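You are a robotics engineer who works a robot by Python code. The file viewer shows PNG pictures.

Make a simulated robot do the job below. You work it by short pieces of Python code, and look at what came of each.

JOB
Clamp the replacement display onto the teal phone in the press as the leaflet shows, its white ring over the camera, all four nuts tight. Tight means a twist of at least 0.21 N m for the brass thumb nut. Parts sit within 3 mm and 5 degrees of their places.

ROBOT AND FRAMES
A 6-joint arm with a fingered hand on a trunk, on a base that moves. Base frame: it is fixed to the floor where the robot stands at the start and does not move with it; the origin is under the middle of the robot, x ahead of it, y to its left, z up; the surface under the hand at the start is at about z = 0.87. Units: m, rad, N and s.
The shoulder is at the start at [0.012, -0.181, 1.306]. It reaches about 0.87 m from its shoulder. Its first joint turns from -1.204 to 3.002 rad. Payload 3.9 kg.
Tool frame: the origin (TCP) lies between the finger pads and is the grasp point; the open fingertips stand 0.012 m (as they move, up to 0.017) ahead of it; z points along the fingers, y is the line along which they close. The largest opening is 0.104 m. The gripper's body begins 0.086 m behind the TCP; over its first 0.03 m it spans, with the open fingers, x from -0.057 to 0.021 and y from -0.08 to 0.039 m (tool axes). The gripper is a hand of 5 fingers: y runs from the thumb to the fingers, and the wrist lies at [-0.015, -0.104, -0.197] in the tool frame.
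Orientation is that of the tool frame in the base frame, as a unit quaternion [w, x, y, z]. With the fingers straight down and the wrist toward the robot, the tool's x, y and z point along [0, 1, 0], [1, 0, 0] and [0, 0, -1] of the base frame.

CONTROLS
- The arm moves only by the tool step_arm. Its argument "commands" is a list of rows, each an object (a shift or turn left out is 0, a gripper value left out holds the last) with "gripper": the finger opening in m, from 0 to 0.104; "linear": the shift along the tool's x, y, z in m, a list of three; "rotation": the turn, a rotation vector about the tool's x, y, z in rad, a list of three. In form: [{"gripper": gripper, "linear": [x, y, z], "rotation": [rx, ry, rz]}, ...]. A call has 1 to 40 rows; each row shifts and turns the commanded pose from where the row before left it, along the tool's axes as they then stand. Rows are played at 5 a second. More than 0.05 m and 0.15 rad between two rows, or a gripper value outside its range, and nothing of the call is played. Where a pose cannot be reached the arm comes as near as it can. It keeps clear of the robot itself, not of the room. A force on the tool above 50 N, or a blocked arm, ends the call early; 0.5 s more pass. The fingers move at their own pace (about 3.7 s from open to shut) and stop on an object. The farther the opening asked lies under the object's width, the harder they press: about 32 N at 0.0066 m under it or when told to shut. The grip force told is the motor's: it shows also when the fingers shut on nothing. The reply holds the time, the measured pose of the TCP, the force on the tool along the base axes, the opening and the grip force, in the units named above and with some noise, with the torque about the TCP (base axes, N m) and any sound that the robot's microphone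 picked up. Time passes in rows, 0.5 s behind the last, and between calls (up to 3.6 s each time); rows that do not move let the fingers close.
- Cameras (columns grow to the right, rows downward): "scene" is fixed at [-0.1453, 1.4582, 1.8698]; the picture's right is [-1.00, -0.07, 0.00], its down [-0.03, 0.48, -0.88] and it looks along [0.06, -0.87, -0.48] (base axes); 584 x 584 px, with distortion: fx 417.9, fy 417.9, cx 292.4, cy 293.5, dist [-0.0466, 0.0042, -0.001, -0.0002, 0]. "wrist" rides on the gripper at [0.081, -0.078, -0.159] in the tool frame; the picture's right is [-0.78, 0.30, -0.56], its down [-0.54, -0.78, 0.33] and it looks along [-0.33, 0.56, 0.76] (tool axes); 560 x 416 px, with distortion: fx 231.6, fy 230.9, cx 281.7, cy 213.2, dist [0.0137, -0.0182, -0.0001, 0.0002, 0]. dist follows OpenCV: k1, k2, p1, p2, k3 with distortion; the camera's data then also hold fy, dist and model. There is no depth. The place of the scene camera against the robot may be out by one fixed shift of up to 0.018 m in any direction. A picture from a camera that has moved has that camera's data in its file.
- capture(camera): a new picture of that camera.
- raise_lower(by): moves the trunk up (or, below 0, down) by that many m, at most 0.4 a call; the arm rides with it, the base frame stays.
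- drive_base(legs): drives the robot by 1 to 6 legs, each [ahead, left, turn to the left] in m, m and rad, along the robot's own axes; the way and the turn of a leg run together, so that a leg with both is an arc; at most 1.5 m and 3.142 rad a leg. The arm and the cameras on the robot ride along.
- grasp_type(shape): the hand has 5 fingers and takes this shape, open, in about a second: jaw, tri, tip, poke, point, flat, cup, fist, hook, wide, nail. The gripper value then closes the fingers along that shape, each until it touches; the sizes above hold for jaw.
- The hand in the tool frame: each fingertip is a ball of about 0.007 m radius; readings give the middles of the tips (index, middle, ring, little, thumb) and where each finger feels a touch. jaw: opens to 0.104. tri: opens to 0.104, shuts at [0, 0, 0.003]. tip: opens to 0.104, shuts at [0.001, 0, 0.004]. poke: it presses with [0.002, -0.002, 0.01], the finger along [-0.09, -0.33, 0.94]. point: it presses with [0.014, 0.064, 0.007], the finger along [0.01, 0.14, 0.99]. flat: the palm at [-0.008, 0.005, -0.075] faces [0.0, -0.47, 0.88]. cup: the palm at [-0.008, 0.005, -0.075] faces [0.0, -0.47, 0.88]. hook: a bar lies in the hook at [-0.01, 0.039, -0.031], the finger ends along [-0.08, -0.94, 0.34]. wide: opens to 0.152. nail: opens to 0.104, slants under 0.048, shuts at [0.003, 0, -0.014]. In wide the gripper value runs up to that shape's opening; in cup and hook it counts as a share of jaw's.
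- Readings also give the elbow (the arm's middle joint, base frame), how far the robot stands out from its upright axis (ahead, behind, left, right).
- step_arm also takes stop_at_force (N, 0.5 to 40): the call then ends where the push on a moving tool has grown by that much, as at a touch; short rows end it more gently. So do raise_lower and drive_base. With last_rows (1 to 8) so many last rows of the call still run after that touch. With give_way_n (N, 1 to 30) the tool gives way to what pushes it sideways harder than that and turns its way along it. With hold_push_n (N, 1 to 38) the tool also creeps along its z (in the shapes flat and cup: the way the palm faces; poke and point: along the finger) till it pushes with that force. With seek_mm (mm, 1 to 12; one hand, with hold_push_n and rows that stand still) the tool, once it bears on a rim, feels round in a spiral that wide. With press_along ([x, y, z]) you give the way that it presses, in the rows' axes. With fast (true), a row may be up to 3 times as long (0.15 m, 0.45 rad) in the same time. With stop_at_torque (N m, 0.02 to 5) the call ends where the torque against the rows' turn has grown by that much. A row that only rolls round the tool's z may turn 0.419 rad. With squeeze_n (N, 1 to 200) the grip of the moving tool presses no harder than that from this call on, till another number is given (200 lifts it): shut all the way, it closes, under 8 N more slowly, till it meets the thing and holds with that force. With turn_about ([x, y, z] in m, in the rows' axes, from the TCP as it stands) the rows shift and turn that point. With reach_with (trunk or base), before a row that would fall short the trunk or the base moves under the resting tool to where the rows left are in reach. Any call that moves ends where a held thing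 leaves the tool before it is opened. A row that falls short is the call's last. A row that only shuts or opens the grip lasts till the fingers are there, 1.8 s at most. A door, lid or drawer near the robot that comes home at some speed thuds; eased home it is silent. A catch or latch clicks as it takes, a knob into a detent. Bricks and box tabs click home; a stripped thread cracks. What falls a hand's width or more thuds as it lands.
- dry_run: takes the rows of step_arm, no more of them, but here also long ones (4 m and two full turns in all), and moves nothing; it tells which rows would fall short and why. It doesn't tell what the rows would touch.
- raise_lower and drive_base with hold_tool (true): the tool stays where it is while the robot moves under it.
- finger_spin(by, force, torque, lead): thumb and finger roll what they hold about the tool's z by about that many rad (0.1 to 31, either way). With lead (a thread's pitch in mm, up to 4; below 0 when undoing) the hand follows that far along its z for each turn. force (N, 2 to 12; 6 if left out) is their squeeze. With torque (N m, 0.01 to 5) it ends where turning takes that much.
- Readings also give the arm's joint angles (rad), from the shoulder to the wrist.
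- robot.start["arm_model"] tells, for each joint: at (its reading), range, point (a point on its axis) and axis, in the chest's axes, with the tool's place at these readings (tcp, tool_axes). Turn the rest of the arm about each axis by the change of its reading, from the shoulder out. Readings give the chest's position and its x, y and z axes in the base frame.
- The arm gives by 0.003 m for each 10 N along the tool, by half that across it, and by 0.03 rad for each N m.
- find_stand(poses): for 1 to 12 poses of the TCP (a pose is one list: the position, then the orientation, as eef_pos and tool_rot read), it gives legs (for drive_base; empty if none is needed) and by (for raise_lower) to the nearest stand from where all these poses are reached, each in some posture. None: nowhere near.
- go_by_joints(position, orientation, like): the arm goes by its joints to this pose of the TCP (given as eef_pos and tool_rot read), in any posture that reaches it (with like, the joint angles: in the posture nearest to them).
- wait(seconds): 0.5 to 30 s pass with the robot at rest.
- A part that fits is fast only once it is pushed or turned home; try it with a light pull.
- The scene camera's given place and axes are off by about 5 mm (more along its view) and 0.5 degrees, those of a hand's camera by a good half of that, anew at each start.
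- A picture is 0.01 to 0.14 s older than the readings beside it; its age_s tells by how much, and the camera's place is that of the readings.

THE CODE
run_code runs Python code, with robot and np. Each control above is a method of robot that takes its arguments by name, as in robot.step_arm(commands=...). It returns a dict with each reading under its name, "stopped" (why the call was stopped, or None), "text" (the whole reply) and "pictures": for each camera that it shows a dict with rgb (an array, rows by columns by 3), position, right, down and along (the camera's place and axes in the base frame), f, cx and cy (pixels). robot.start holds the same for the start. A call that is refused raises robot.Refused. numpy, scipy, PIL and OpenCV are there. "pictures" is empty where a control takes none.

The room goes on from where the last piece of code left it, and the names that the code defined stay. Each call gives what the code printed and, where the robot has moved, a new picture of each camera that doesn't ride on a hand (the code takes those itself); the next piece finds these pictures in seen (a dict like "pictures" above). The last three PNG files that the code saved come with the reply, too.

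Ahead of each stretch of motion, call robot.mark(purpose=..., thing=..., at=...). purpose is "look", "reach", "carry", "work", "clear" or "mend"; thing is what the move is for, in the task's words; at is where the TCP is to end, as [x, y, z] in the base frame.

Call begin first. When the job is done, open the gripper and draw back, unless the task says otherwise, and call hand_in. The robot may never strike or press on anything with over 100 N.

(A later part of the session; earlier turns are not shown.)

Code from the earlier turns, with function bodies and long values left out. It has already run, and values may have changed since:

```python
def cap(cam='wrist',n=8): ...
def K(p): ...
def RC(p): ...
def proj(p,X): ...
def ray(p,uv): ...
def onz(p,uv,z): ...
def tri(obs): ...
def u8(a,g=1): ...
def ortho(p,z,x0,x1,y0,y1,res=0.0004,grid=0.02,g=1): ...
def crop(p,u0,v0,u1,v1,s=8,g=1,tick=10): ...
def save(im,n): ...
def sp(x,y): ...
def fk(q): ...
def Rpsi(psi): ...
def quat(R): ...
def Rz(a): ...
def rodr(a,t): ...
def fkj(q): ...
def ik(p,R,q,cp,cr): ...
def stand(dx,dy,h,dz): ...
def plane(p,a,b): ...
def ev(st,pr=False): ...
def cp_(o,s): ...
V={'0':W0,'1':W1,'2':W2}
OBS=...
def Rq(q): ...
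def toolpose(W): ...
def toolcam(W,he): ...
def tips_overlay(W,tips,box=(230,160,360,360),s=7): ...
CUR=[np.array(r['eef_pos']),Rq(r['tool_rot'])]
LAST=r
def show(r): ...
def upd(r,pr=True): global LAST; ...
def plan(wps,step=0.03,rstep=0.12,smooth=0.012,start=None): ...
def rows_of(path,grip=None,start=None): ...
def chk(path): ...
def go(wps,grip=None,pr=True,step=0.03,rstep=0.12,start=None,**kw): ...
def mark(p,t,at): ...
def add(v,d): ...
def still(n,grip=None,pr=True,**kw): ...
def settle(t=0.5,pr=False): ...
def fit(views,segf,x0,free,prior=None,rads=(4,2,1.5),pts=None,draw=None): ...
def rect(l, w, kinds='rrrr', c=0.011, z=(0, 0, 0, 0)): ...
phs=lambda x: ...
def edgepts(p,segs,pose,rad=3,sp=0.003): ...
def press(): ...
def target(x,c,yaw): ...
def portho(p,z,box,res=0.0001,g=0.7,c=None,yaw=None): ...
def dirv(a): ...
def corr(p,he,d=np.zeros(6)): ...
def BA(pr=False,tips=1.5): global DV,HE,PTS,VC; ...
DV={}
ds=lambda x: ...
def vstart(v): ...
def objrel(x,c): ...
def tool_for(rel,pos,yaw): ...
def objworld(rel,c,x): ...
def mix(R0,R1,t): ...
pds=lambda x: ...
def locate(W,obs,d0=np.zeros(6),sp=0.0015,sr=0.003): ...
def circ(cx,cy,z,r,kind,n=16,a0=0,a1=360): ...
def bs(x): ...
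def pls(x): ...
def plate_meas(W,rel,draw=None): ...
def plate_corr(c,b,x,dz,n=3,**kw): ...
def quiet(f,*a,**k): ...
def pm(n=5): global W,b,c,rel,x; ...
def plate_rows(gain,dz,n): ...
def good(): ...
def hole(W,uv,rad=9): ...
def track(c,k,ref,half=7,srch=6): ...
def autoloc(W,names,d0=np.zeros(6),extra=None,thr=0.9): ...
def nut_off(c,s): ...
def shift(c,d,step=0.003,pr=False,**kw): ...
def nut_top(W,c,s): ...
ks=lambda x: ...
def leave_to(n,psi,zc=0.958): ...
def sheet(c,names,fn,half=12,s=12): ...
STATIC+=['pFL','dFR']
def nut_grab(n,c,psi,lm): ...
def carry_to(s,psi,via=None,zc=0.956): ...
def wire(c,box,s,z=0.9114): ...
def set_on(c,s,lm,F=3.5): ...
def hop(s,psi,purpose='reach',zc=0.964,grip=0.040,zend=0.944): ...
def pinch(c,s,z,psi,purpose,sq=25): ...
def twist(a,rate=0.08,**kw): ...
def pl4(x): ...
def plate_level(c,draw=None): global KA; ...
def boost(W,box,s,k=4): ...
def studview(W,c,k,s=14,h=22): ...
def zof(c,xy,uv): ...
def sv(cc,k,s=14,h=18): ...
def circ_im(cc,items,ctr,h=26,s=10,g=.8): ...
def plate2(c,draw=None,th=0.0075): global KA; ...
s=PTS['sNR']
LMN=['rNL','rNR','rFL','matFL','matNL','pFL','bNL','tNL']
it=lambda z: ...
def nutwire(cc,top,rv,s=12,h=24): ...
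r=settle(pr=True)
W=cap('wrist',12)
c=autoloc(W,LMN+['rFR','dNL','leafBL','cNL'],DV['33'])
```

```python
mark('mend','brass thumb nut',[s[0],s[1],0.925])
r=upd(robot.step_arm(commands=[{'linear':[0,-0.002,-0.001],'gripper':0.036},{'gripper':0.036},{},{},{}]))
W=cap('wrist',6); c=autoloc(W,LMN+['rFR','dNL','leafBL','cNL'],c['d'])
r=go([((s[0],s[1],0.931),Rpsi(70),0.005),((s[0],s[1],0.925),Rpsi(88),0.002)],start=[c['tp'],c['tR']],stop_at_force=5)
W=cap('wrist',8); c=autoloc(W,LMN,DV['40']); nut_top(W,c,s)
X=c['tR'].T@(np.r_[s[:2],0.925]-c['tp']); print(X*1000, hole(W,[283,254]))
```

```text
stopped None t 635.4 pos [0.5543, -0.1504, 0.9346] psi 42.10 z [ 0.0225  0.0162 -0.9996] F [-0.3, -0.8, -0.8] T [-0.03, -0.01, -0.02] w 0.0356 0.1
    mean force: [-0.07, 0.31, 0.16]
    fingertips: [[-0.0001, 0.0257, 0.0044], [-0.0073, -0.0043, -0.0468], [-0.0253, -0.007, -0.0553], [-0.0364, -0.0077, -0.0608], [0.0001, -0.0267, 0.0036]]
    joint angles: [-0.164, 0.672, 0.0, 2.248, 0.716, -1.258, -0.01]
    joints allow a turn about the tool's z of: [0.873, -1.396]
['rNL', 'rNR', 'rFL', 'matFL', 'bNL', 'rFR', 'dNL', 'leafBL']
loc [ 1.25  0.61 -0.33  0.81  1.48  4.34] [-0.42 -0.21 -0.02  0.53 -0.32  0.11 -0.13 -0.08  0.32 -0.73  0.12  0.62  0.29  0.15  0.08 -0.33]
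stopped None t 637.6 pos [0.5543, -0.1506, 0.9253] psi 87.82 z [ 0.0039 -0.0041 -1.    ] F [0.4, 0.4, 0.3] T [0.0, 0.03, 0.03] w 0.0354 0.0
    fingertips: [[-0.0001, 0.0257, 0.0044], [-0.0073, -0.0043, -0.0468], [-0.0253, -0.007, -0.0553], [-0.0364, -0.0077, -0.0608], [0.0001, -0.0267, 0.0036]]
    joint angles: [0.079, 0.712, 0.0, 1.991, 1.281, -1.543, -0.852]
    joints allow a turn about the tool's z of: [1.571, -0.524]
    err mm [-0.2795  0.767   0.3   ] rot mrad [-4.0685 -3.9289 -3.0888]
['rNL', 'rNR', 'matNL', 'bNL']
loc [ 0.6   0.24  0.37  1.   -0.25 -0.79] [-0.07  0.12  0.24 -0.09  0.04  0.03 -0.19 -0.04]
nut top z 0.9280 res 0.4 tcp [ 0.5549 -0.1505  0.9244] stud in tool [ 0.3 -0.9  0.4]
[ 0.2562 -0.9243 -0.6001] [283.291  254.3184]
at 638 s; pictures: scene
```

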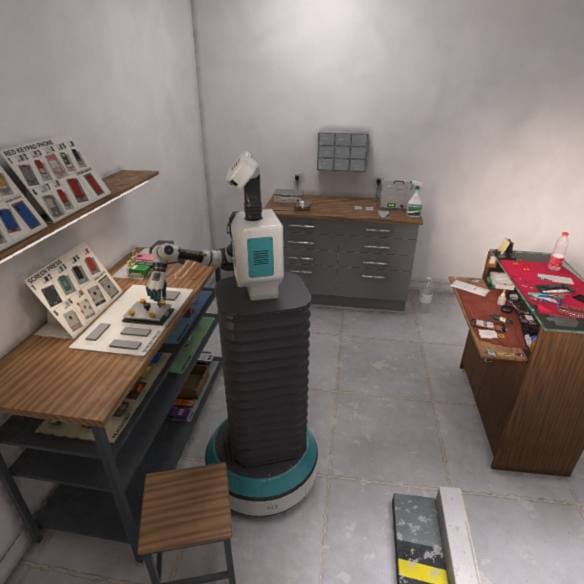

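```python
mark('work','brass thumb nut',[s[0],s[1],0.925])
r=upd(robot.step_arm(commands=[{'gripper':0.012},{}],squeeze_n=25)); T0=r['ft_torque'][2]
r=twist(0.6,0.06,stop_at_torque=float(np.clip(0.27-T0,0.15,0.34)))
r=settle(pr=True)
```

```text
stopped None t 639.2 pos [0.5566, -0.1504, 0.9237] psi 87.59 z [ 0.0039 -0.0041 -1.    ] F [6.1, -1.5, 0.1] T [0.03, -0.06, -0.01] w 0.0199 24.4
    mean force: [2.24, -0.38, -0.05]
    fingertips: [[0.0009, 0.0155, 0.0035], [-0.0077, -0.0042, -0.055], [-0.0252, -0.0069, -0.0639], [-0.0362, -0.0077, -0.0689], [-0.0016, -0.0178, 0.0024]]
    touch: [[0.0014, 0.0115, 0.0031], -, -, -, [-0.0002, -0.0134, 0.0032]]
    joint angles: [0.08, 0.71, 0.0, 1.99, 1.278, -1.543, -0.85]
    joints allow a turn about the tool's z of: [1.571, -0.524]
psi 62.5 T [0.03, -0.07, 0.06] F [14.8, -9.1, -0.1] [0.5641, -0.1576, 0.9254] [[0.0025, 0.0091, 0.0025], None, None, None, [0.0041, -0.0097, 0.0016]] stopped in row 8: the torque grew by the amount asked; the commanded pose is now the measured one []
stopped None t 642.6 pos [0.5655, -0.1552, 0.9251] psi 62.09 z [ 0.0155 -0.0121 -0.9998] F [19.3, -6.7, -0.9] T [0.02, -0.06, -0.17] w 0.0156 19.5
    mean force: [17.12, -7.75, 0.08]
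    fingertips: [[0.0021, 0.0107, 0.0027], [-0.0086, -0.0021, -0.0582], [-0.0255, -0.0035, -0.0662], [-0.0366, -0.005, -0.0692], [-0.0049, -0.0092, -0.0002]]
    touch: [[0.0043, 0.0079, 0.0024], -, -, -, [-0.0006, -0.0069, 0.0004]]
    joint angles: [-0.072, 0.738, 0.0, 2.133, 1.012, -1.299, -0.396]
at 643 s; pictures: scene
```

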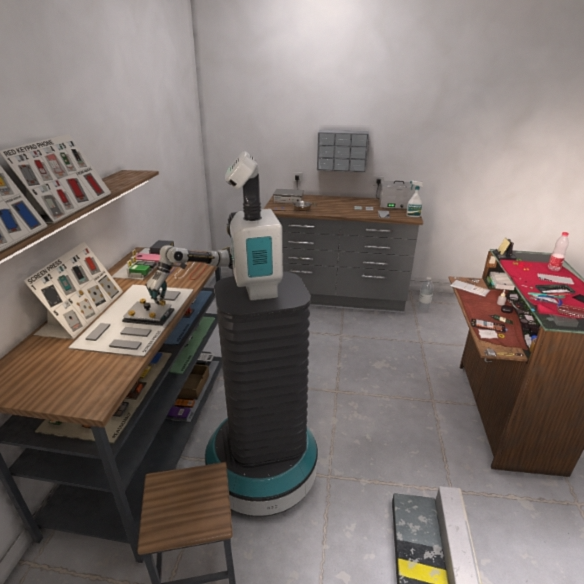

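```python
Wp=cap('wrist',1)
mark('mend','brass thumb nut',[s[0],s[1],0.925])
r=still(3,grip=0.036)
W=cap('wrist',12); c=autoloc(W,['rNL','rNR','rFL','matFL','matNL','pFL','rFR','dNL','leafBL'],DV['33']); plate2(c,'c.png'); nut_top(W,c,s)
save(np.hstack([crop(w,160,110,360,330,s=3.8,g=.8) for w in (Wp,W)]),'a.png'); PTS['tNR']=np.r_[s[:2],0.927]
sheet(c,['rNL','rNR','pFL','bNL','cNL','tNL','tFL','tNR'],'b.png')
```

```text
stopped None t 645.2 pos [0.5663, -0.1556, 0.9257] psi 61.76 z [ 0.0208 -0.0073 -0.9998] F [-0.5, 0.7, 0.2] T [-0.01, -0.01, -0.02] w 0.0371 0.0
    mean force: [2.23, 1.28, 0.08]
    fingertips: [[0.0, 0.0266, 0.0053], [-0.0094, -0.0041, -0.0468], [-0.0246, -0.0072, -0.0552], [-0.0368, -0.0083, -0.0614], [-0.0004, -0.0271, 0.0022]]
    joint angles: [-0.059, 0.737, 0.0, 2.114, 1.018, -1.295, -0.407]
    joints allow a turn about the tool's z of: [1.396, -0.873]
['rNL', 'rNR', 'rFL', 'matFL', 'pFL', 'rFR', 'dNL', 'leafBL']
loc [ 0.02  0.36 -0.65  0.11  0.17  0.22] [-0.53 -0.29 -0.03 -0.09 -0.02  0.23 -0.2  -0.4   0.08 -0.19  0.2   0.45  0.12  0.18  0.23  0.33]
fit [ 0.6047 -0.1017  0.9176] deg [-4.5964  0.17   -4.5015] [] sd [0.36 0.36 1.1  9.7  3.85 3.07] med 0.183 [76]
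{'NL': 0.9132, 'NR': 0.9219, 'FR': 0.922, 'FL': 0.9133}
nut top z 0.9269 res 0.79 tcp [ 0.5665 -0.1543  0.9245] stud in tool [11.9 -3.   0.2]
at 645 s; pictures: scene, c.png, a.png, b.png
```

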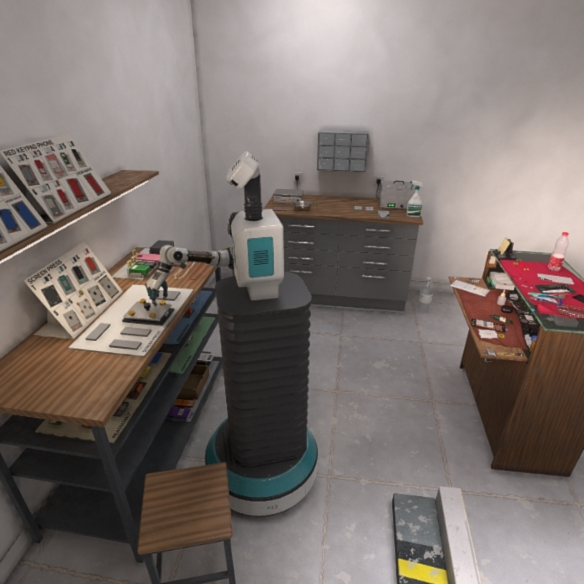

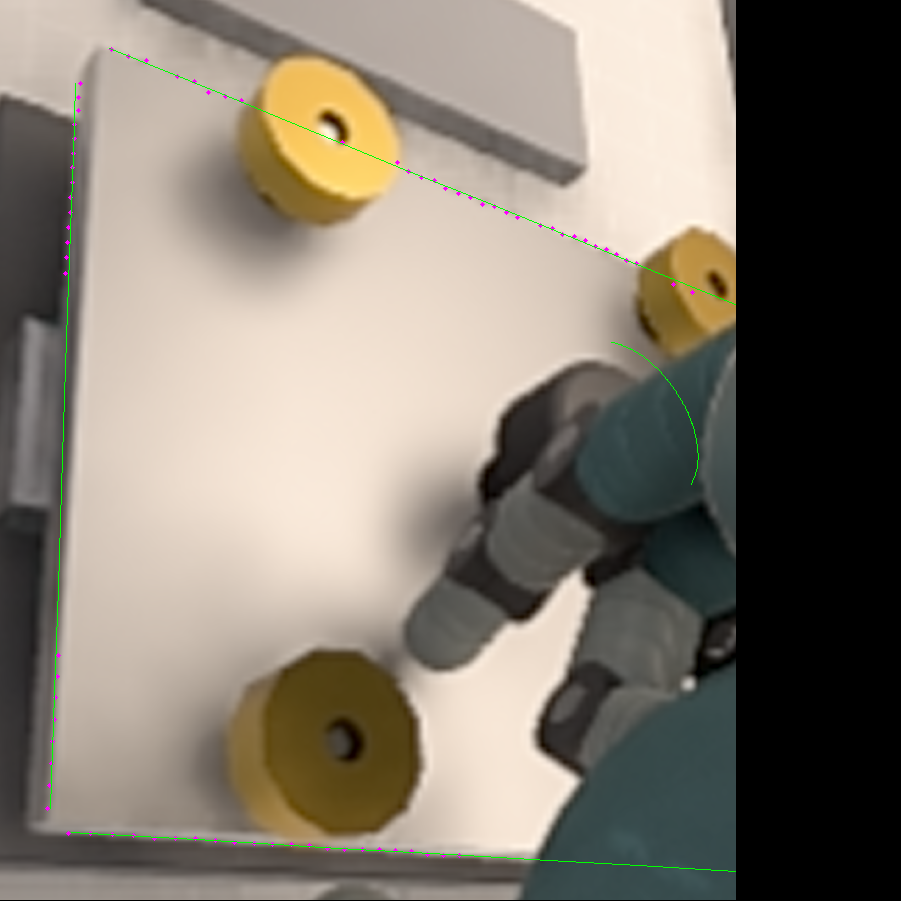

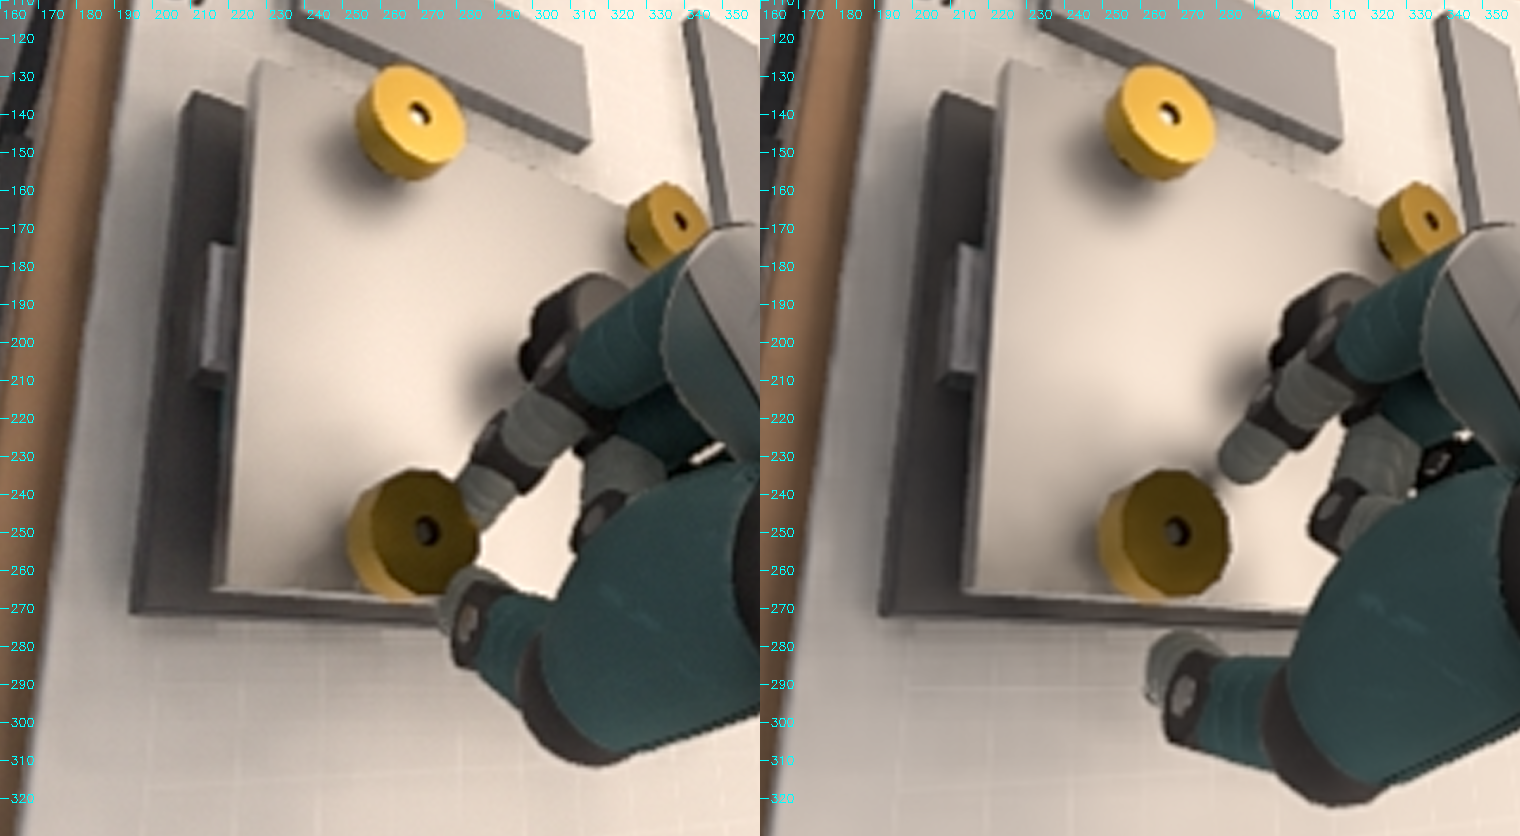

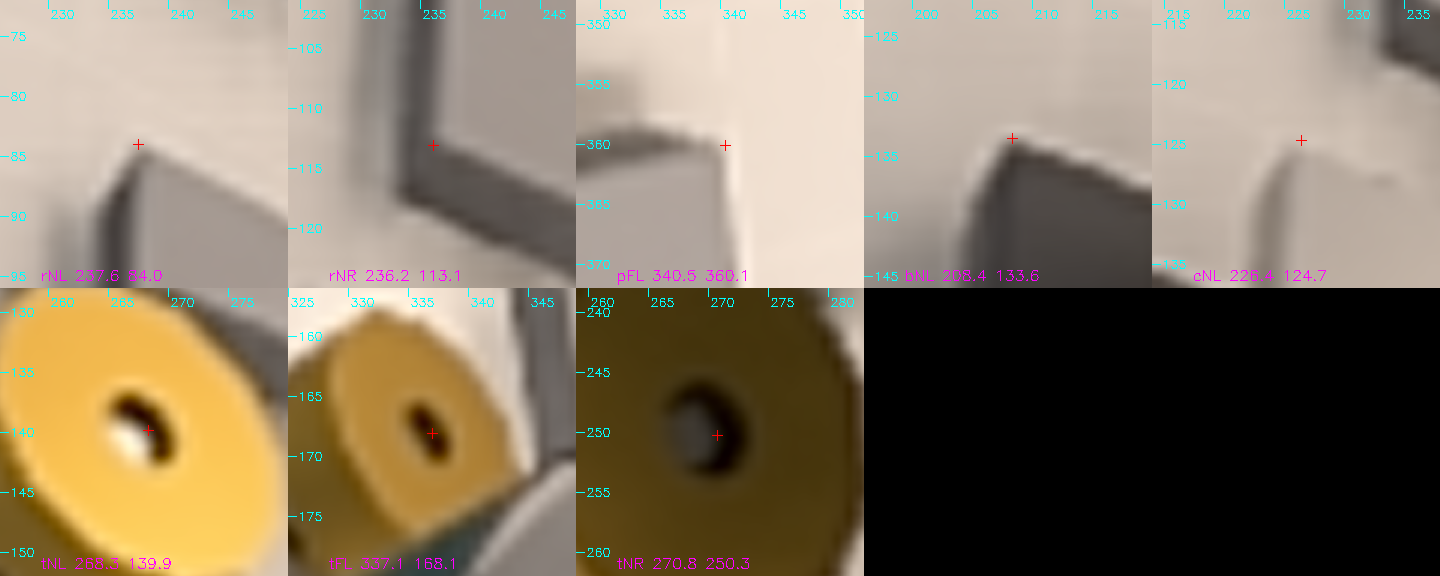

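```python
s=PTS['sFL']; p=CUR[0].copy(); R0=CUR[1].copy(); R1=Rpsi(80); t=s[:2]+[0.0002,0.0]; u=t-p[:2]; u/=np.linalg.norm(u)
mark('reach','brass thumb nut',[s[0],s[1],0.9275])
r=go([(p+[0,0,0.020],None,0.012),((*(p[:2]+u*0.012),0.963),mix(R0,R1,0.15),0.022),((*(p[:2]+u*0.06),0.967),mix(R0,R1,0.5),0.03),((*(t-u*0.012),0.963),mix(R0,R1,0.9),0.03),((*t,0.943),R1,0.016)],grip=0.036); settle()
LMF=STATIC+['bNL','cNL','tNL']
W=cap('wrist',12); c=autoloc(W,LMF,DV['34']); plate2(c,'c.png'); nut_top(W,c,s)
sheet(c,LMF+['tFL','tNR','tFR'],'b.png')
```

```text
stopped None t 647.4 pos [0.6498, -0.0469, 0.9416] psi 80.82 z [-0.0118  0.003  -0.9999] F [-0.4, 0.2, 0.1] T [-0.02, 0.02, 0.01] w 0.0328 0.1
    fingertips: [[0.0, 0.0266, 0.0053], [-0.0094, -0.0041, -0.0468], [-0.0246, -0.0072, -0.0552], [-0.0354, -0.0073, -0.0622], [-0.0004, -0.0258, 0.0029]]
    joint angles: [0.489, 0.232, 0.0, 1.644, 0.82, -1.765, -0.869]
    joints allow a turn about the tool's z of: [1.396, -0.524]
    err mm [-9.0825  3.8959 -1.4   ] rot mrad [ 3.0376 11.7776 14.3944]
['rNL', 'rNR', 'matNL', 'bNL']
loc [ 0.95  0.39 -0.94  4.69 -0.1   3.23] [ 0.33 -0.01 -0.34  0.28 -0.11 -0.09  0.11 -0.11]
fit [ 0.6067 -0.1005  0.9094] deg [ 0.2334  0.2803 -4.2802] [] sd [0.02 0.04 0.06 1.27 0.88 0.61] med 0.097 [124]
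{'NL': 0.9098, 'NR': 0.9094, 'FR': 0.9089, 'FL': 0.9093}
nut top z 0.9269 res 0.32 tcp [ 0.6506 -0.0454  0.9398] stud in tool [-9.  -4.1 15.6]
at 648 s; pictures: scene, c.png, b.png
```

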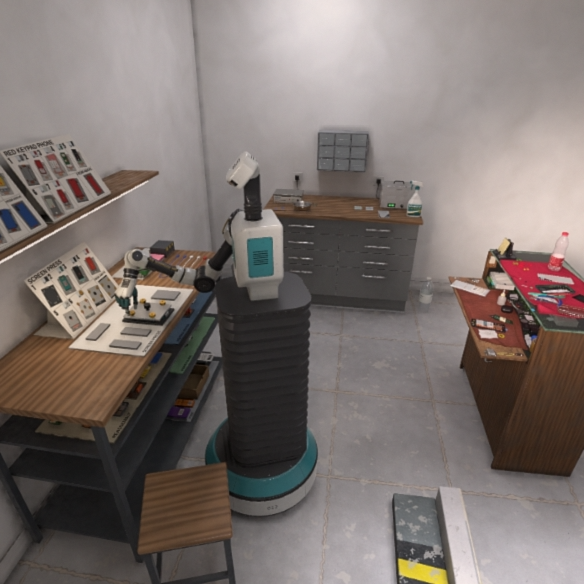

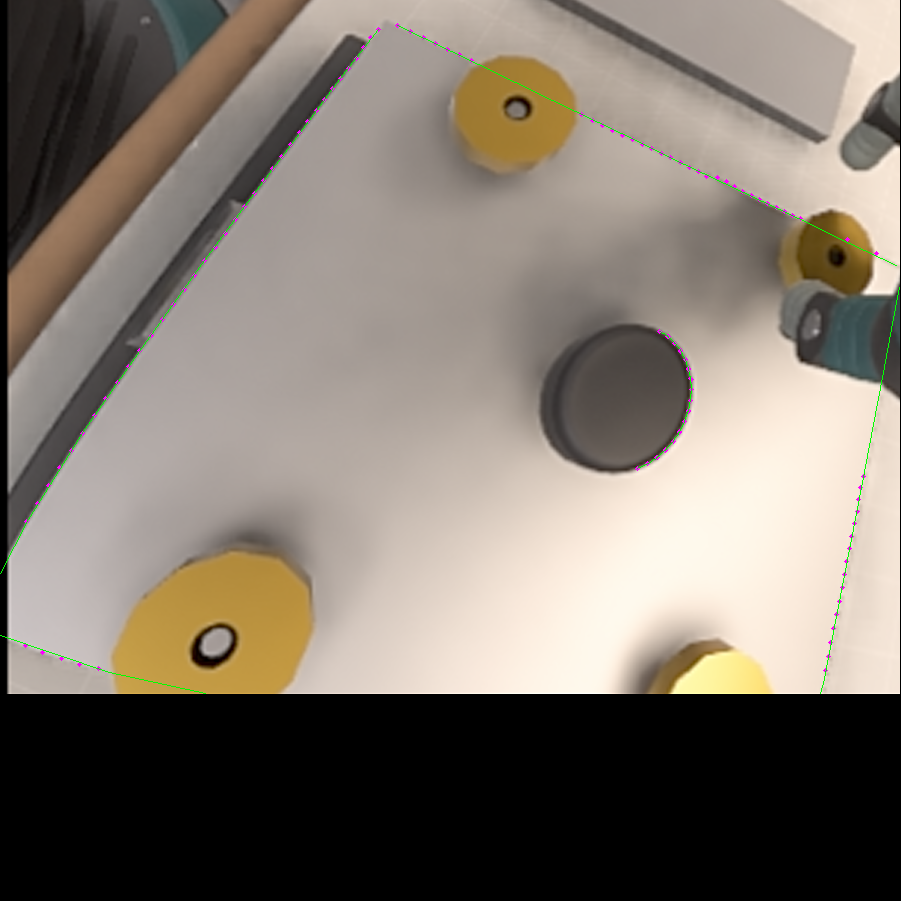

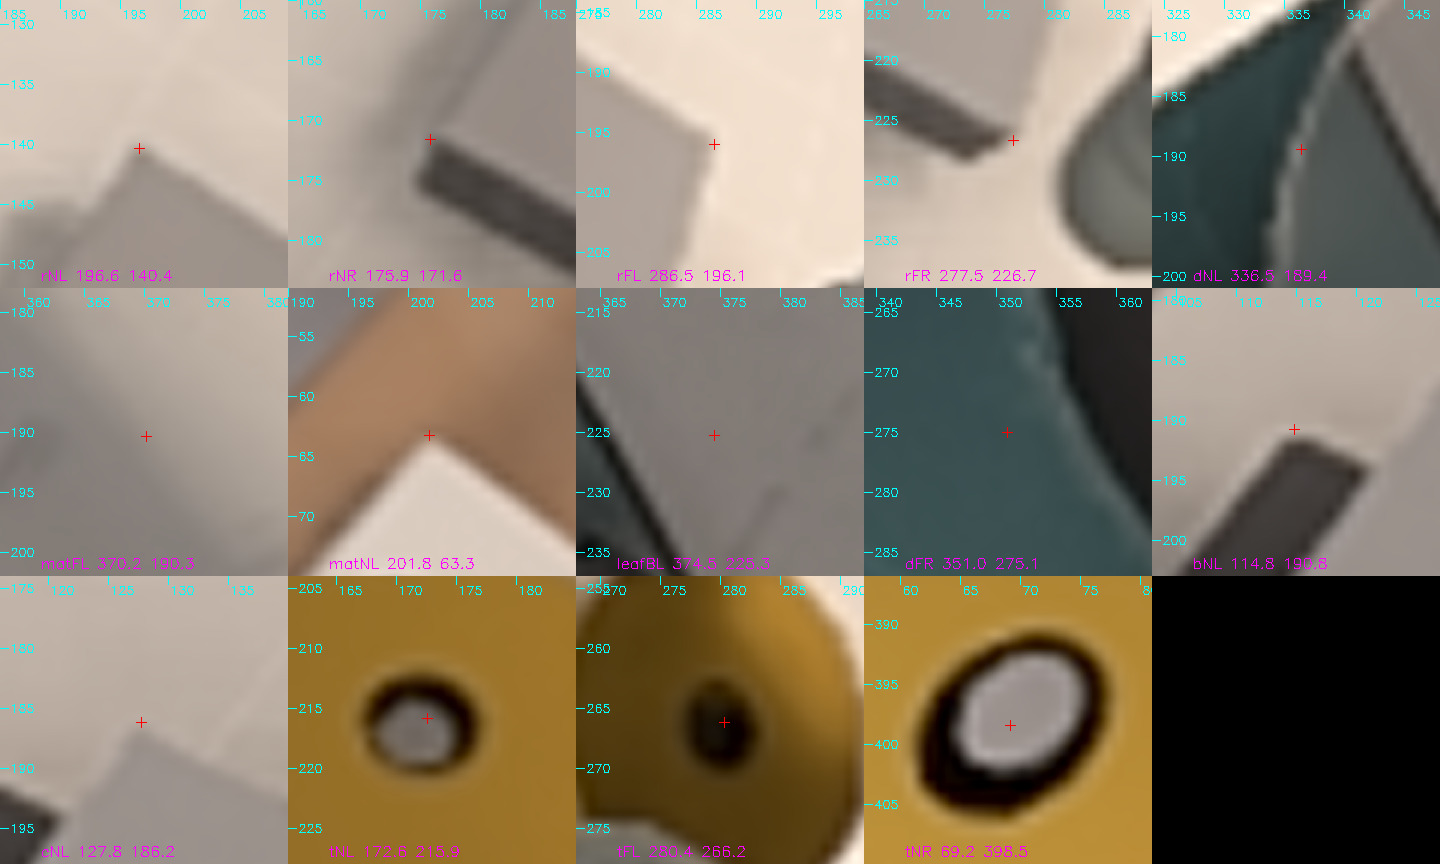

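```python
obs={'rNL':[196.6,140.3],'rNR':[175.9,171.7],'rFL':[286.4,195.7],'rFR':[277.1,226.4],'matNL':[201.8,63.3],'bNL':[114.8,191.1],'tNL':[172.0,216.3],'tNR':[69.2,398.4],'tFL':[280.0,266.5]}
obs={k:np.array(v) for k,v in obs.items()}; c=locate(W,obs,np.zeros(6)); print(c['tp']); plate2(c)
LMF=['rNL','rNR','rFL','rFR','matNL','bNL','tNL','tNR']
V['41']=W; DV['41']=c['d']; VC['41']=c; OBS['tNR']={}; add('41',{k:proj(c,PTS[k])[0] for k in LMF})
r=go([((s[0]-0.001,s[1]+0.0005,0.940),Rpsi(80),0.005),((s[0],s[1],0.9272),Rpsi(80),0.005)],start=[c['tp'],c['tR']],grip=0.036,stop_at_force=4); assert not r['stopped']
W=cap('wrist',8); c=autoloc(W,LMF,c['d']); nut_top(W,c,s)
X=c['tR'].T@(np.r_[s[:2],0.9272]-c['tp']); print(X*1000); assert np.abs(X).max()<0.0016
mark('work','brass thumb nut',[s[0],s[1],0.9265])
r=upd(robot.finger_spin(by=9,force=6,torque=0.05,lead=1.0)); print(r['text'].split('\n')[-3:])
W=cap('wrist',10); c=autoloc(W,LMF,c['d']); plate2(c,'c.png'); nut_top(W,c,s)
```

```text
loc [ 1.1   0.55 -0.51  0.45  1.78  2.56] [-0.16  0.15 -0.21  0.09  0.07  0.29  0.27  0.25 -0.06 -0.32 -0.06 -0.01  0.21 -0.04 -0.   -0.11 -0.01 -0.12]
[ 0.6508 -0.0453  0.9402]
fit [ 0.6067 -0.1004  0.9101] deg [-0.0066  0.3826 -4.3163] [] sd [0.02 0.04 0.06 1.27 0.88 0.61] med 0.1 [124]
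{'NL': 0.9104, 'NR': 0.9105, 'FR': 0.9098, 'FL': 0.9098}
stopped None t 650.1 pos [0.6576, -0.0509, 0.9282] psi 79.90 z [ 0.0058 -0.0025 -1.    ] F [0.2, -0.1, -0.1] T [-0.02, 0.01, -0.01] w 0.0328 0.2
    fingertips: [[0.0, 0.0266, 0.0053], [-0.0094, -0.0041, -0.0468], [-0.0246, -0.0072, -0.0552], [-0.0354, -0.0073, -0.0622], [-0.0004, -0.0258, 0.0029]]
    joint angles: [0.483, 0.236, 0.0, 1.607, 0.803, -1.714, -0.899]
    joints allow a turn about the tool's z of: [1.396, -0.524]
    err mm [-1.0825 -0.1041  1.    ] rot mrad [-2.5156 -5.8035 -1.7162]
['rNL', 'rNR', 'rFL', 'rFR', 'matNL', 'bNL', 'tNL', 'tNR']
loc [ 2.27  1.03  0.8  -0.28  3.09  1.38] [-0.28  0.03  0.09 -0.14  0.04 -0.   -0.07  0.53 -0.07 -0.09  0.37  0.07 -0.06 -0.22 -0.01  0.04]
nut top z 0.9282 res 0.36 tcp [ 0.6586 -0.0505  0.9278] stud in tool [-0.1 -0.3  3.7]
[-0.1208 -0.2867  0.5829]
stopped the twist at the wrist rose to the torque asked for t 661.4 pos [0.6592, -0.0508, 0.9289] psi 79.90 z [ 0.0038 -0.0023 -1.    ] F [0.9, 0.1, -0.4] T [0.02, 0.01, 0.02] w 0.0263 0.1
    mean force: [0.48, 0.82, 0.09]
    fingertips: [[0.0002, 0.0223, 0.0052], [-0.0075, -0.0021, -0.051], [-0.0247, -0.0071, -0.0593], [-0.0359, -0.0064, -0.0652], [0.001, -0.0232, 0.0031]]
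    joint angles: [0.482, 0.236, 0.0, 1.606, 0.803, -1.714, -0.899]
    fingers rolled: 2.845
    strokes: 4
    stopped: the twist at the wrist rose to the torque asked for
['fingers rolled: 2.845', 'strokes: 4', 'stopped: the twist at the wrist rose to the torque asked for']
['rNL', 'rNR', 'rFL', 'rFR', 'matNL', 'bNL', 'tNL', 'tNR']
loc [ 2.25  0.89  0.92 -0.59  2.62  1.63] [-0.16 -0.08  0.1  -0.1  -0.   -0.05 -0.01  0.67 -0.14 -0.05  0.41  0.09 -0.12 -0.14 -0.02  0.02]
fit [ 0.6067 -0.1004  0.9101] deg [ 0.0487  0.4605 -4.3064] [] sd [0.02 0.04 0.06 1.16 0.87 0.68] med 0.089 [115]
{'NL': 0.9106, 'NR': 0.9105, 'FR': 0.9097, 'FL': 0.9098}
nut top z 0.9279 res 0.3 tcp [ 0.6585 -0.0506  0.9274] stud in tool [-0.2 -0.1  3.3]
at 661 s; pictures: scene, c.png
```

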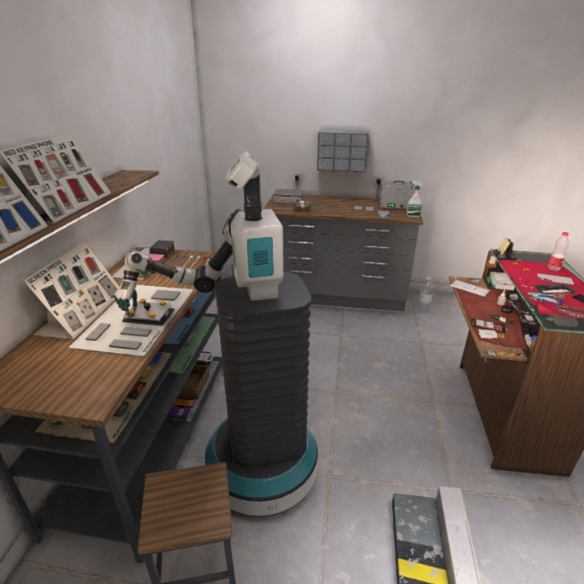

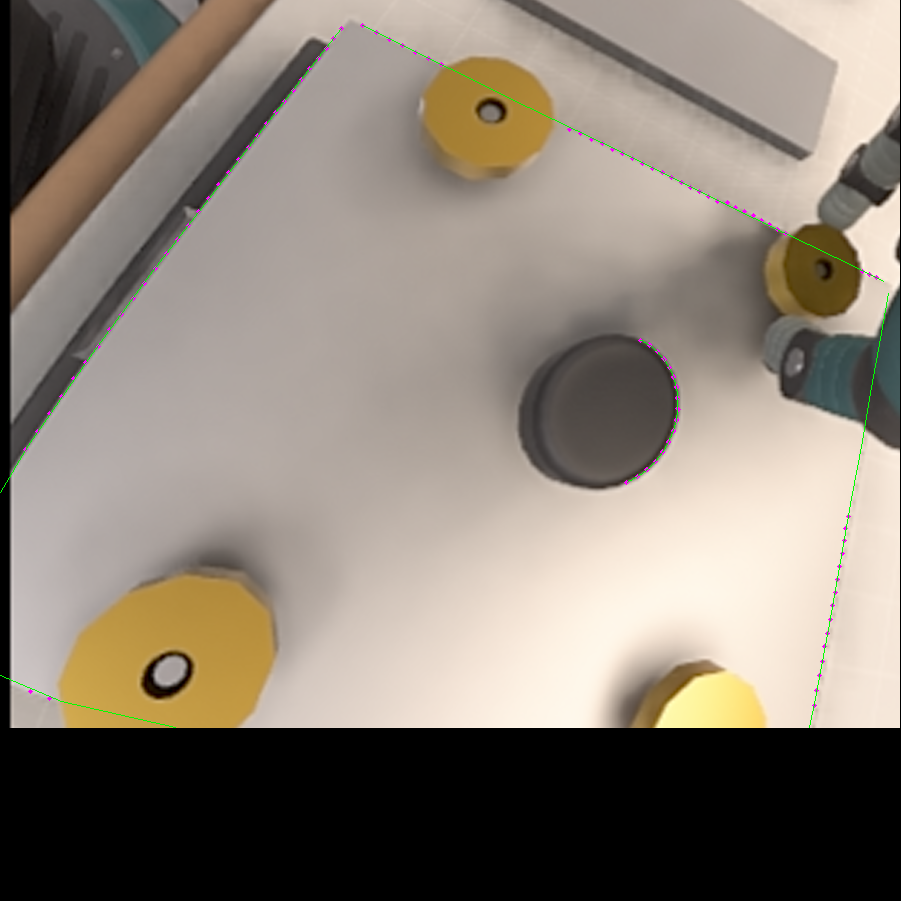

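```python
mark('reach','brass thumb nut',[s[0],s[1],0.926])
r=go([((s[0],s[1],0.946),Rpsi(94),0.01)],start=[c['tp'],c['tR']],grip=0.05,pr=False)
r=upd(robot.grasp_type(shape='tri'))
r=upd(robot.step_arm(commands=[{'gripper':0.036},{},{},{}]))
W=cap('wrist',10); c=autoloc(W,LMF,c['d']); nut_top(W,c,s); save(crop(W,0,0,560,416,s=2.5,g=.8),'a.png')
```

```text
stopped None t 663.5 pos [0.6578, -0.0511, 0.9467] psi 93.78 z [ 0.  0. -1.] F [0.3, -0.1, -0.4] T [0.01, -0.03, -0.02] w 0.1006 0.1
    fingertips: [[0.008, 0.0578, 0.0032], [-0.0104, 0.053, 0.0033], [-0.025, -0.0071, -0.0551], [-0.0366, -0.0077, -0.0623], [-0.0001, -0.0585, 0.0022]]
    joint angles: [0.578, 0.244, 0.0, 1.522, 0.892, -1.859, -1.086]
stopped None t 665.5 pos [0.6578, -0.051, 0.9467] psi 93.78 z [ 0.  0. -1.] F [0.4, 0.9, 0.2] T [0.0, -0.02, 0.01] w 0.0352 0.0
    mean force: [-0.05, 0.05, 0.08]
    fingertips: [[0.0074, 0.0251, 0.0042], [-0.0086, 0.0248, 0.0033], [-0.025, -0.0071, -0.0551], [-0.0366, -0.0077, -0.0623], [0.0001, -0.0263, 0.0037]]
    joint angles: [0.578, 0.244, 0.0, 1.522, 0.892, -1.859, -1.086]
    joints allow a turn about the tool's z of: [1.571, -0.175]
['rNL', 'rNR', 'matNL', 'tNL', 'tNR']
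loc [1.82 1.34 0.03 0.35 4.32 0.9 ] [-0.   -0.02 -0.26 -0.44  0.13  0.13  0.05  0.18  0.03  0.  ]
nut top z 0.9258 res 0.79 tcp [ 0.6578 -0.0508  0.9452] stud in tool [-1.  -0.1 21.2]
at 666 s; pictures: scene, a.png
```

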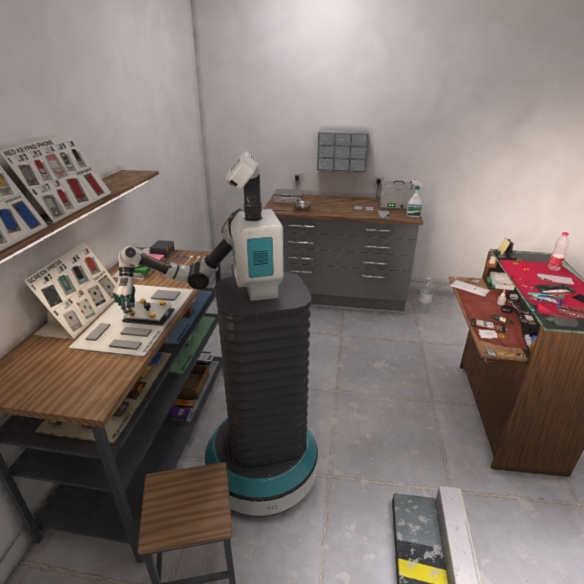

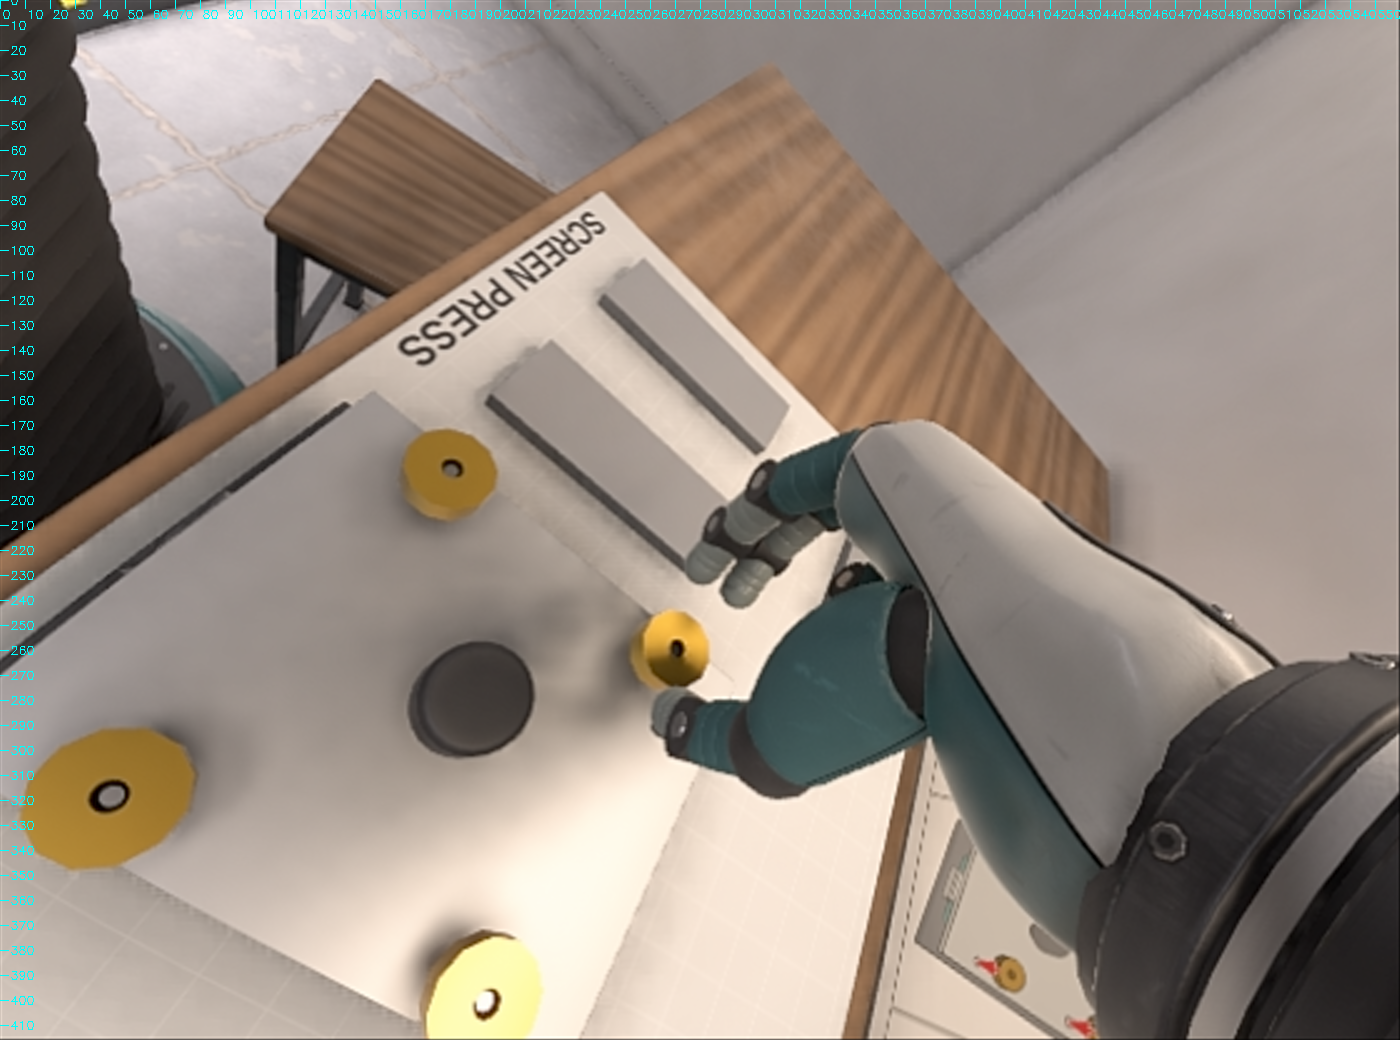

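```python
def tq(s,n=1):
    out=[]
    for i in range(n):
        r=settle(); F=np.array(r.get('mean force',r['wrist_force'])); d=np.array(r['eef_pos'])-s; out.append(r['ft_torque'][2])
    print('Tz',out,'F',F,'off',np.round(d*1000,1),'tips',r['fingertips'][:2],r['fingertips'][4],'touch',r.get('touch')); return np.mean(out)
r=pinch(c,s,0.9255,94,'reach',sq=25); T0=tq(s)
mark('work','brass thumb nut',[s[0],s[1],0.9255])
r=twist(0.5,0.06,stop_at_torque=float(np.clip(0.27-T0,0.15,0.32))); tq(s)
```

```text
stopped None t 668.3 pos [0.658, -0.053, 0.926] psi 93.67 z [ 0.0001 -0.002  -1.    ] F [0.8, -2.9, 0.4] T [-0.04, 0.01, 0.03] w 0.0221 24.7
    mean force: [0.42, -2.1, -0.19]
    fingertips: [[0.0077, 0.0169, 0.0029], [-0.0089, 0.0163, 0.0021], [-0.0251, -0.0071, -0.0639], [-0.036, -0.007, -0.0681], [-0.0012, -0.0165, 0.0019]]
    touch: [[0.0066, 0.013, 0.0029], [-0.006, 0.011, 0.0024], -, -, [0.0012, -0.0125, 0.0016]]
    joint angles: [0.562, 0.236, 0.0, 1.482, 0.871, -1.822, -1.127]
    joints allow a turn about the tool's z of: [1.571, -0.349]
Tz [0.02] F [ 1.29 -3.28  0.16] off [-0.7 -2.2  1.9] tips [[0.0077, 0.0169, 0.0029], [-0.0089, 0.0163, 0.0021]] [-0.0012, -0.0165, 0.0019] touch [[0.0072, 0.0125, 0.0034], [-0.0057, 0.0122, 0.002], None, None, [0.0008, -0.0125, 0.0024]]
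psi 65.9 T [-0.02, -0.02, 0.21] F [-5.3, 0.5, 1.1] [0.655, -0.0514, 0.9261] [[0.0064, 0.0103, 0.0024], [-0.0091, 0.0131, 0.0033], None, None, [0.0041, -0.0105, 0.0023]] None []
Tz [0.16] F [-6.09  0.17  0.07] off [-4.  -0.5  2. ] tips [[0.0095, 0.014, 0.0021], [-0.0105, 0.017, 0.003]] [0.0046, -0.016, 0.0018] touch [[0.0057, 0.0106, 0.0016], [-0.0092, 0.0127, 0.0038], None, None, [0.0042, -0.0108, 0.002]]
at 673 s; pictures: scene
```

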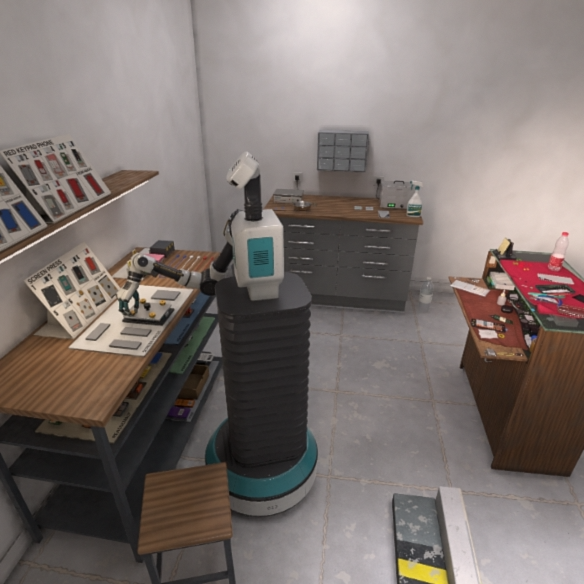

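```python
def twist2(a,d,rate=0.06,**kw):
    n=int(np.ceil(abs(a)/rate)); dl=[float(v) for v in CUR[1].T@np.array(d)/n]
    r=upd(robot.step_arm(commands=[{'rotation':[0,0,a/n],'linear':dl}]*n,**kw),False); R=CUR[1]
    print('psi %.1f'%np.degrees(np.arctan2(R[1,1],R[0,1])),'T',r['ft_torque'],'F',r['wrist_force'],r['eef_pos'],r['stopped'],[l for l in r['text'].split('\n') if 'sound' in l or 'heard' in l]); return r
r=twist2(0.2,[0.002,-0.0003,0],stop_at_torque=0.11); tq(s)
```

```text
psi 54.6 T [-0.03, 0.0, 0.16] F [-11.3, 1.3, 0.1] [0.6531, -0.051, 0.9274] None []
Tz [0.18] F [-11.64   1.91   0.06] off [-5.5 -0.2  3.3] tips [[0.0096, 0.013, 0.0017], [-0.0071, 0.0174, 0.0033]] [0.0014, -0.0164, 0.0021] touch [[0.0057, 0.0096, 0.0028], [-0.0071, 0.0144, 0.0027], None, None, [0.0007, -0.0123, 0.0018]]
at 674 s; pictures: scene
```

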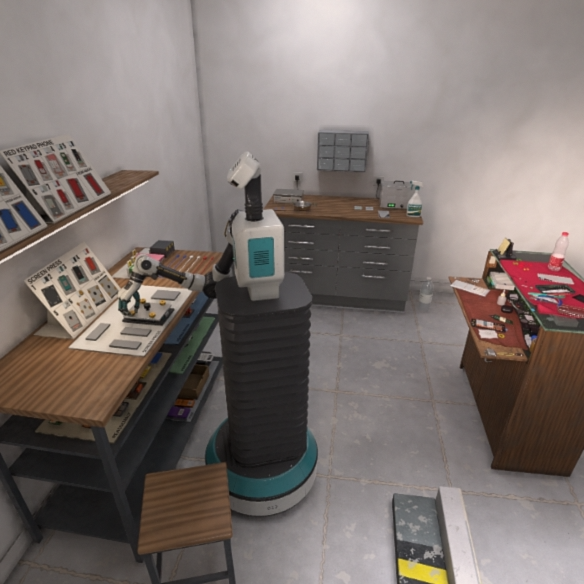

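```python
W=cap('wrist',10); c=autoloc(W,LMF+['dNL','matFL','leafBL'],c['d']); nut_top(W,c,s); plate2(c); save(crop(W,215,195,335,325,s=8,g=.7),'a.png'); print(LAST['text'])
```

```text
['rNL', 'rNR', 'rFL', 'rFR', 'matNL', 'bNL', 'tNL', 'dNL', 'matFL']
loc [-0.05  0.83 -0.07  1.9   4.5   3.61] [ 0.62  0.47 -0.28  0.44  0.09 -0.11 -0.42  0.38 -0.32 -0.07 -0.16 -0.41  0.25 -0.24  0.17 -0.02  0.16 -0.09]
nut top z 0.9270 res 0.5 tcp [ 0.6542 -0.0501  0.9254] stud in tool [-4.   2.   1.3]
fit [ 0.6066 -0.1009  0.911 ] deg [-0.0621  0.2959 -4.4236] [] sd [0.03 0.04 0.07 1.75 1.53 0.77] med 0.166 [105]
{'NL': 0.9112, 'NR': 0.9113, 'FR': 0.9108, 'FL': 0.9107}
time_s: 674.4
eef_pos: [0.6532, -0.051, 0.9274]
tool_rot: [0.003, 0.304, 0.953, 0.001]
wrist_force: [-12.0, 1.7, 1.1]
mean force: [-11.64, 1.91, 0.06]
ft_torque: [-0.06, 0.02, 0.18]
gripper_width: 0.0195
gripper_force: 24.9
shape: tri
fingertips: [[0.0096, 0.013, 0.0017], [-0.0071, 0.0174, 0.0033], [-0.0246, -0.0035, -0.0651], [-0.0367, -0.0063, -0.0706], [0.0014, -0.0164, 0.0021]]
touch: [[0.0057, 0.0096, 0.0028], [-0.0071, 0.0144, 0.0027], -, -, [0.0007, -0.0123, 0.0018]]
joint angles: [0.36, 0.175, 0.0, 1.763, 0.545, -1.56, -0.52]
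elbow: [0.3132, -0.1757, 1.0093]
trunk travel left (down, up): [-0.409, 0.048]
robot x, y, heading: [0.1028, 0.0059, 0.302]
stands out: [0.57, 0.311, 0.284, 0.338]
chest position: [0.0715, -0.0037, 1.3058]
chest axes: [[0.956, 0.2934, -0.0061], [-0.2934, 0.956, 0.0014], [0.0062, 0.0004, 1.0]]
at 674 s; pictures: a.png
```

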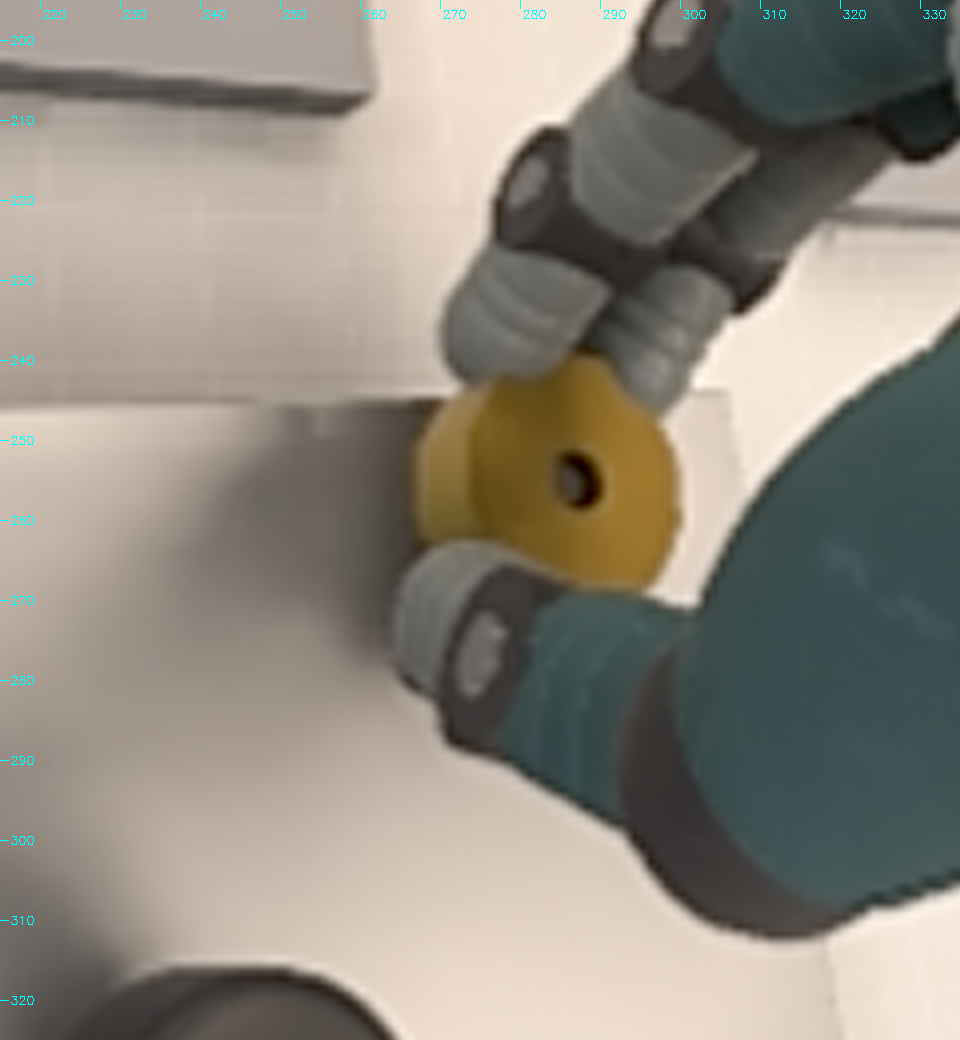

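```python
mark('work','brass thumb nut',[s[0],s[1],0.9255])
dl=[float(v) for v in CUR[1].T@np.array([-0.0002,0.0003,-0.0003])]
r=upd(robot.step_arm(commands=[{'gripper':0.040}]+[{'rotation':[0,0,-0.13],'linear':dl}]+[{'rotation':[0,0,-0.13]}]*4))
W=cap('wrist',10); c=autoloc(W,LMF,DV['41']); nut_top(W,c,s); print(hole(W,[282,255])); save(crop(W,215,195,335,325,s=8,g=.7),'a.png')
```

```text
stopped None t 678.3 pos [0.6596, -0.0514, 0.926] psi 91.26 z [ 0.008   0.0001 -1.    ] F [0.5, -0.4, 0.5] T [0.04, 0.01, 0.01] w 0.0404 0.0
    fingertips: [[0.0086, 0.0271, 0.0043], [-0.0079, 0.0275, 0.0034], [-0.0249, -0.0068, -0.0553], [-0.0361, -0.0075, -0.061], [-0.0001, -0.0287, 0.0038]]
    joint angles: [0.55, 0.237, 0.0, 1.499, 0.862, -1.794, -1.093]
    joints allow a turn about the tool's z of: [1.571, -0.349]
['rNL', 'rNR', 'matNL', 'tNL', 'tNR']
loc [ 0.2   0.23  0.79 -0.44  2.83  3.17] [ 0.05  0.19  0.01 -0.32 -0.07  0.    0.01  0.04 -0.01  0.01]
nut top z 0.9259 res 4.74 tcp [ 0.6599 -0.0508  0.9257] stud in tool [1.2 0.  1.7]
[281.7341 259.54  ]
at 678 s; pictures: scene, a.png
```

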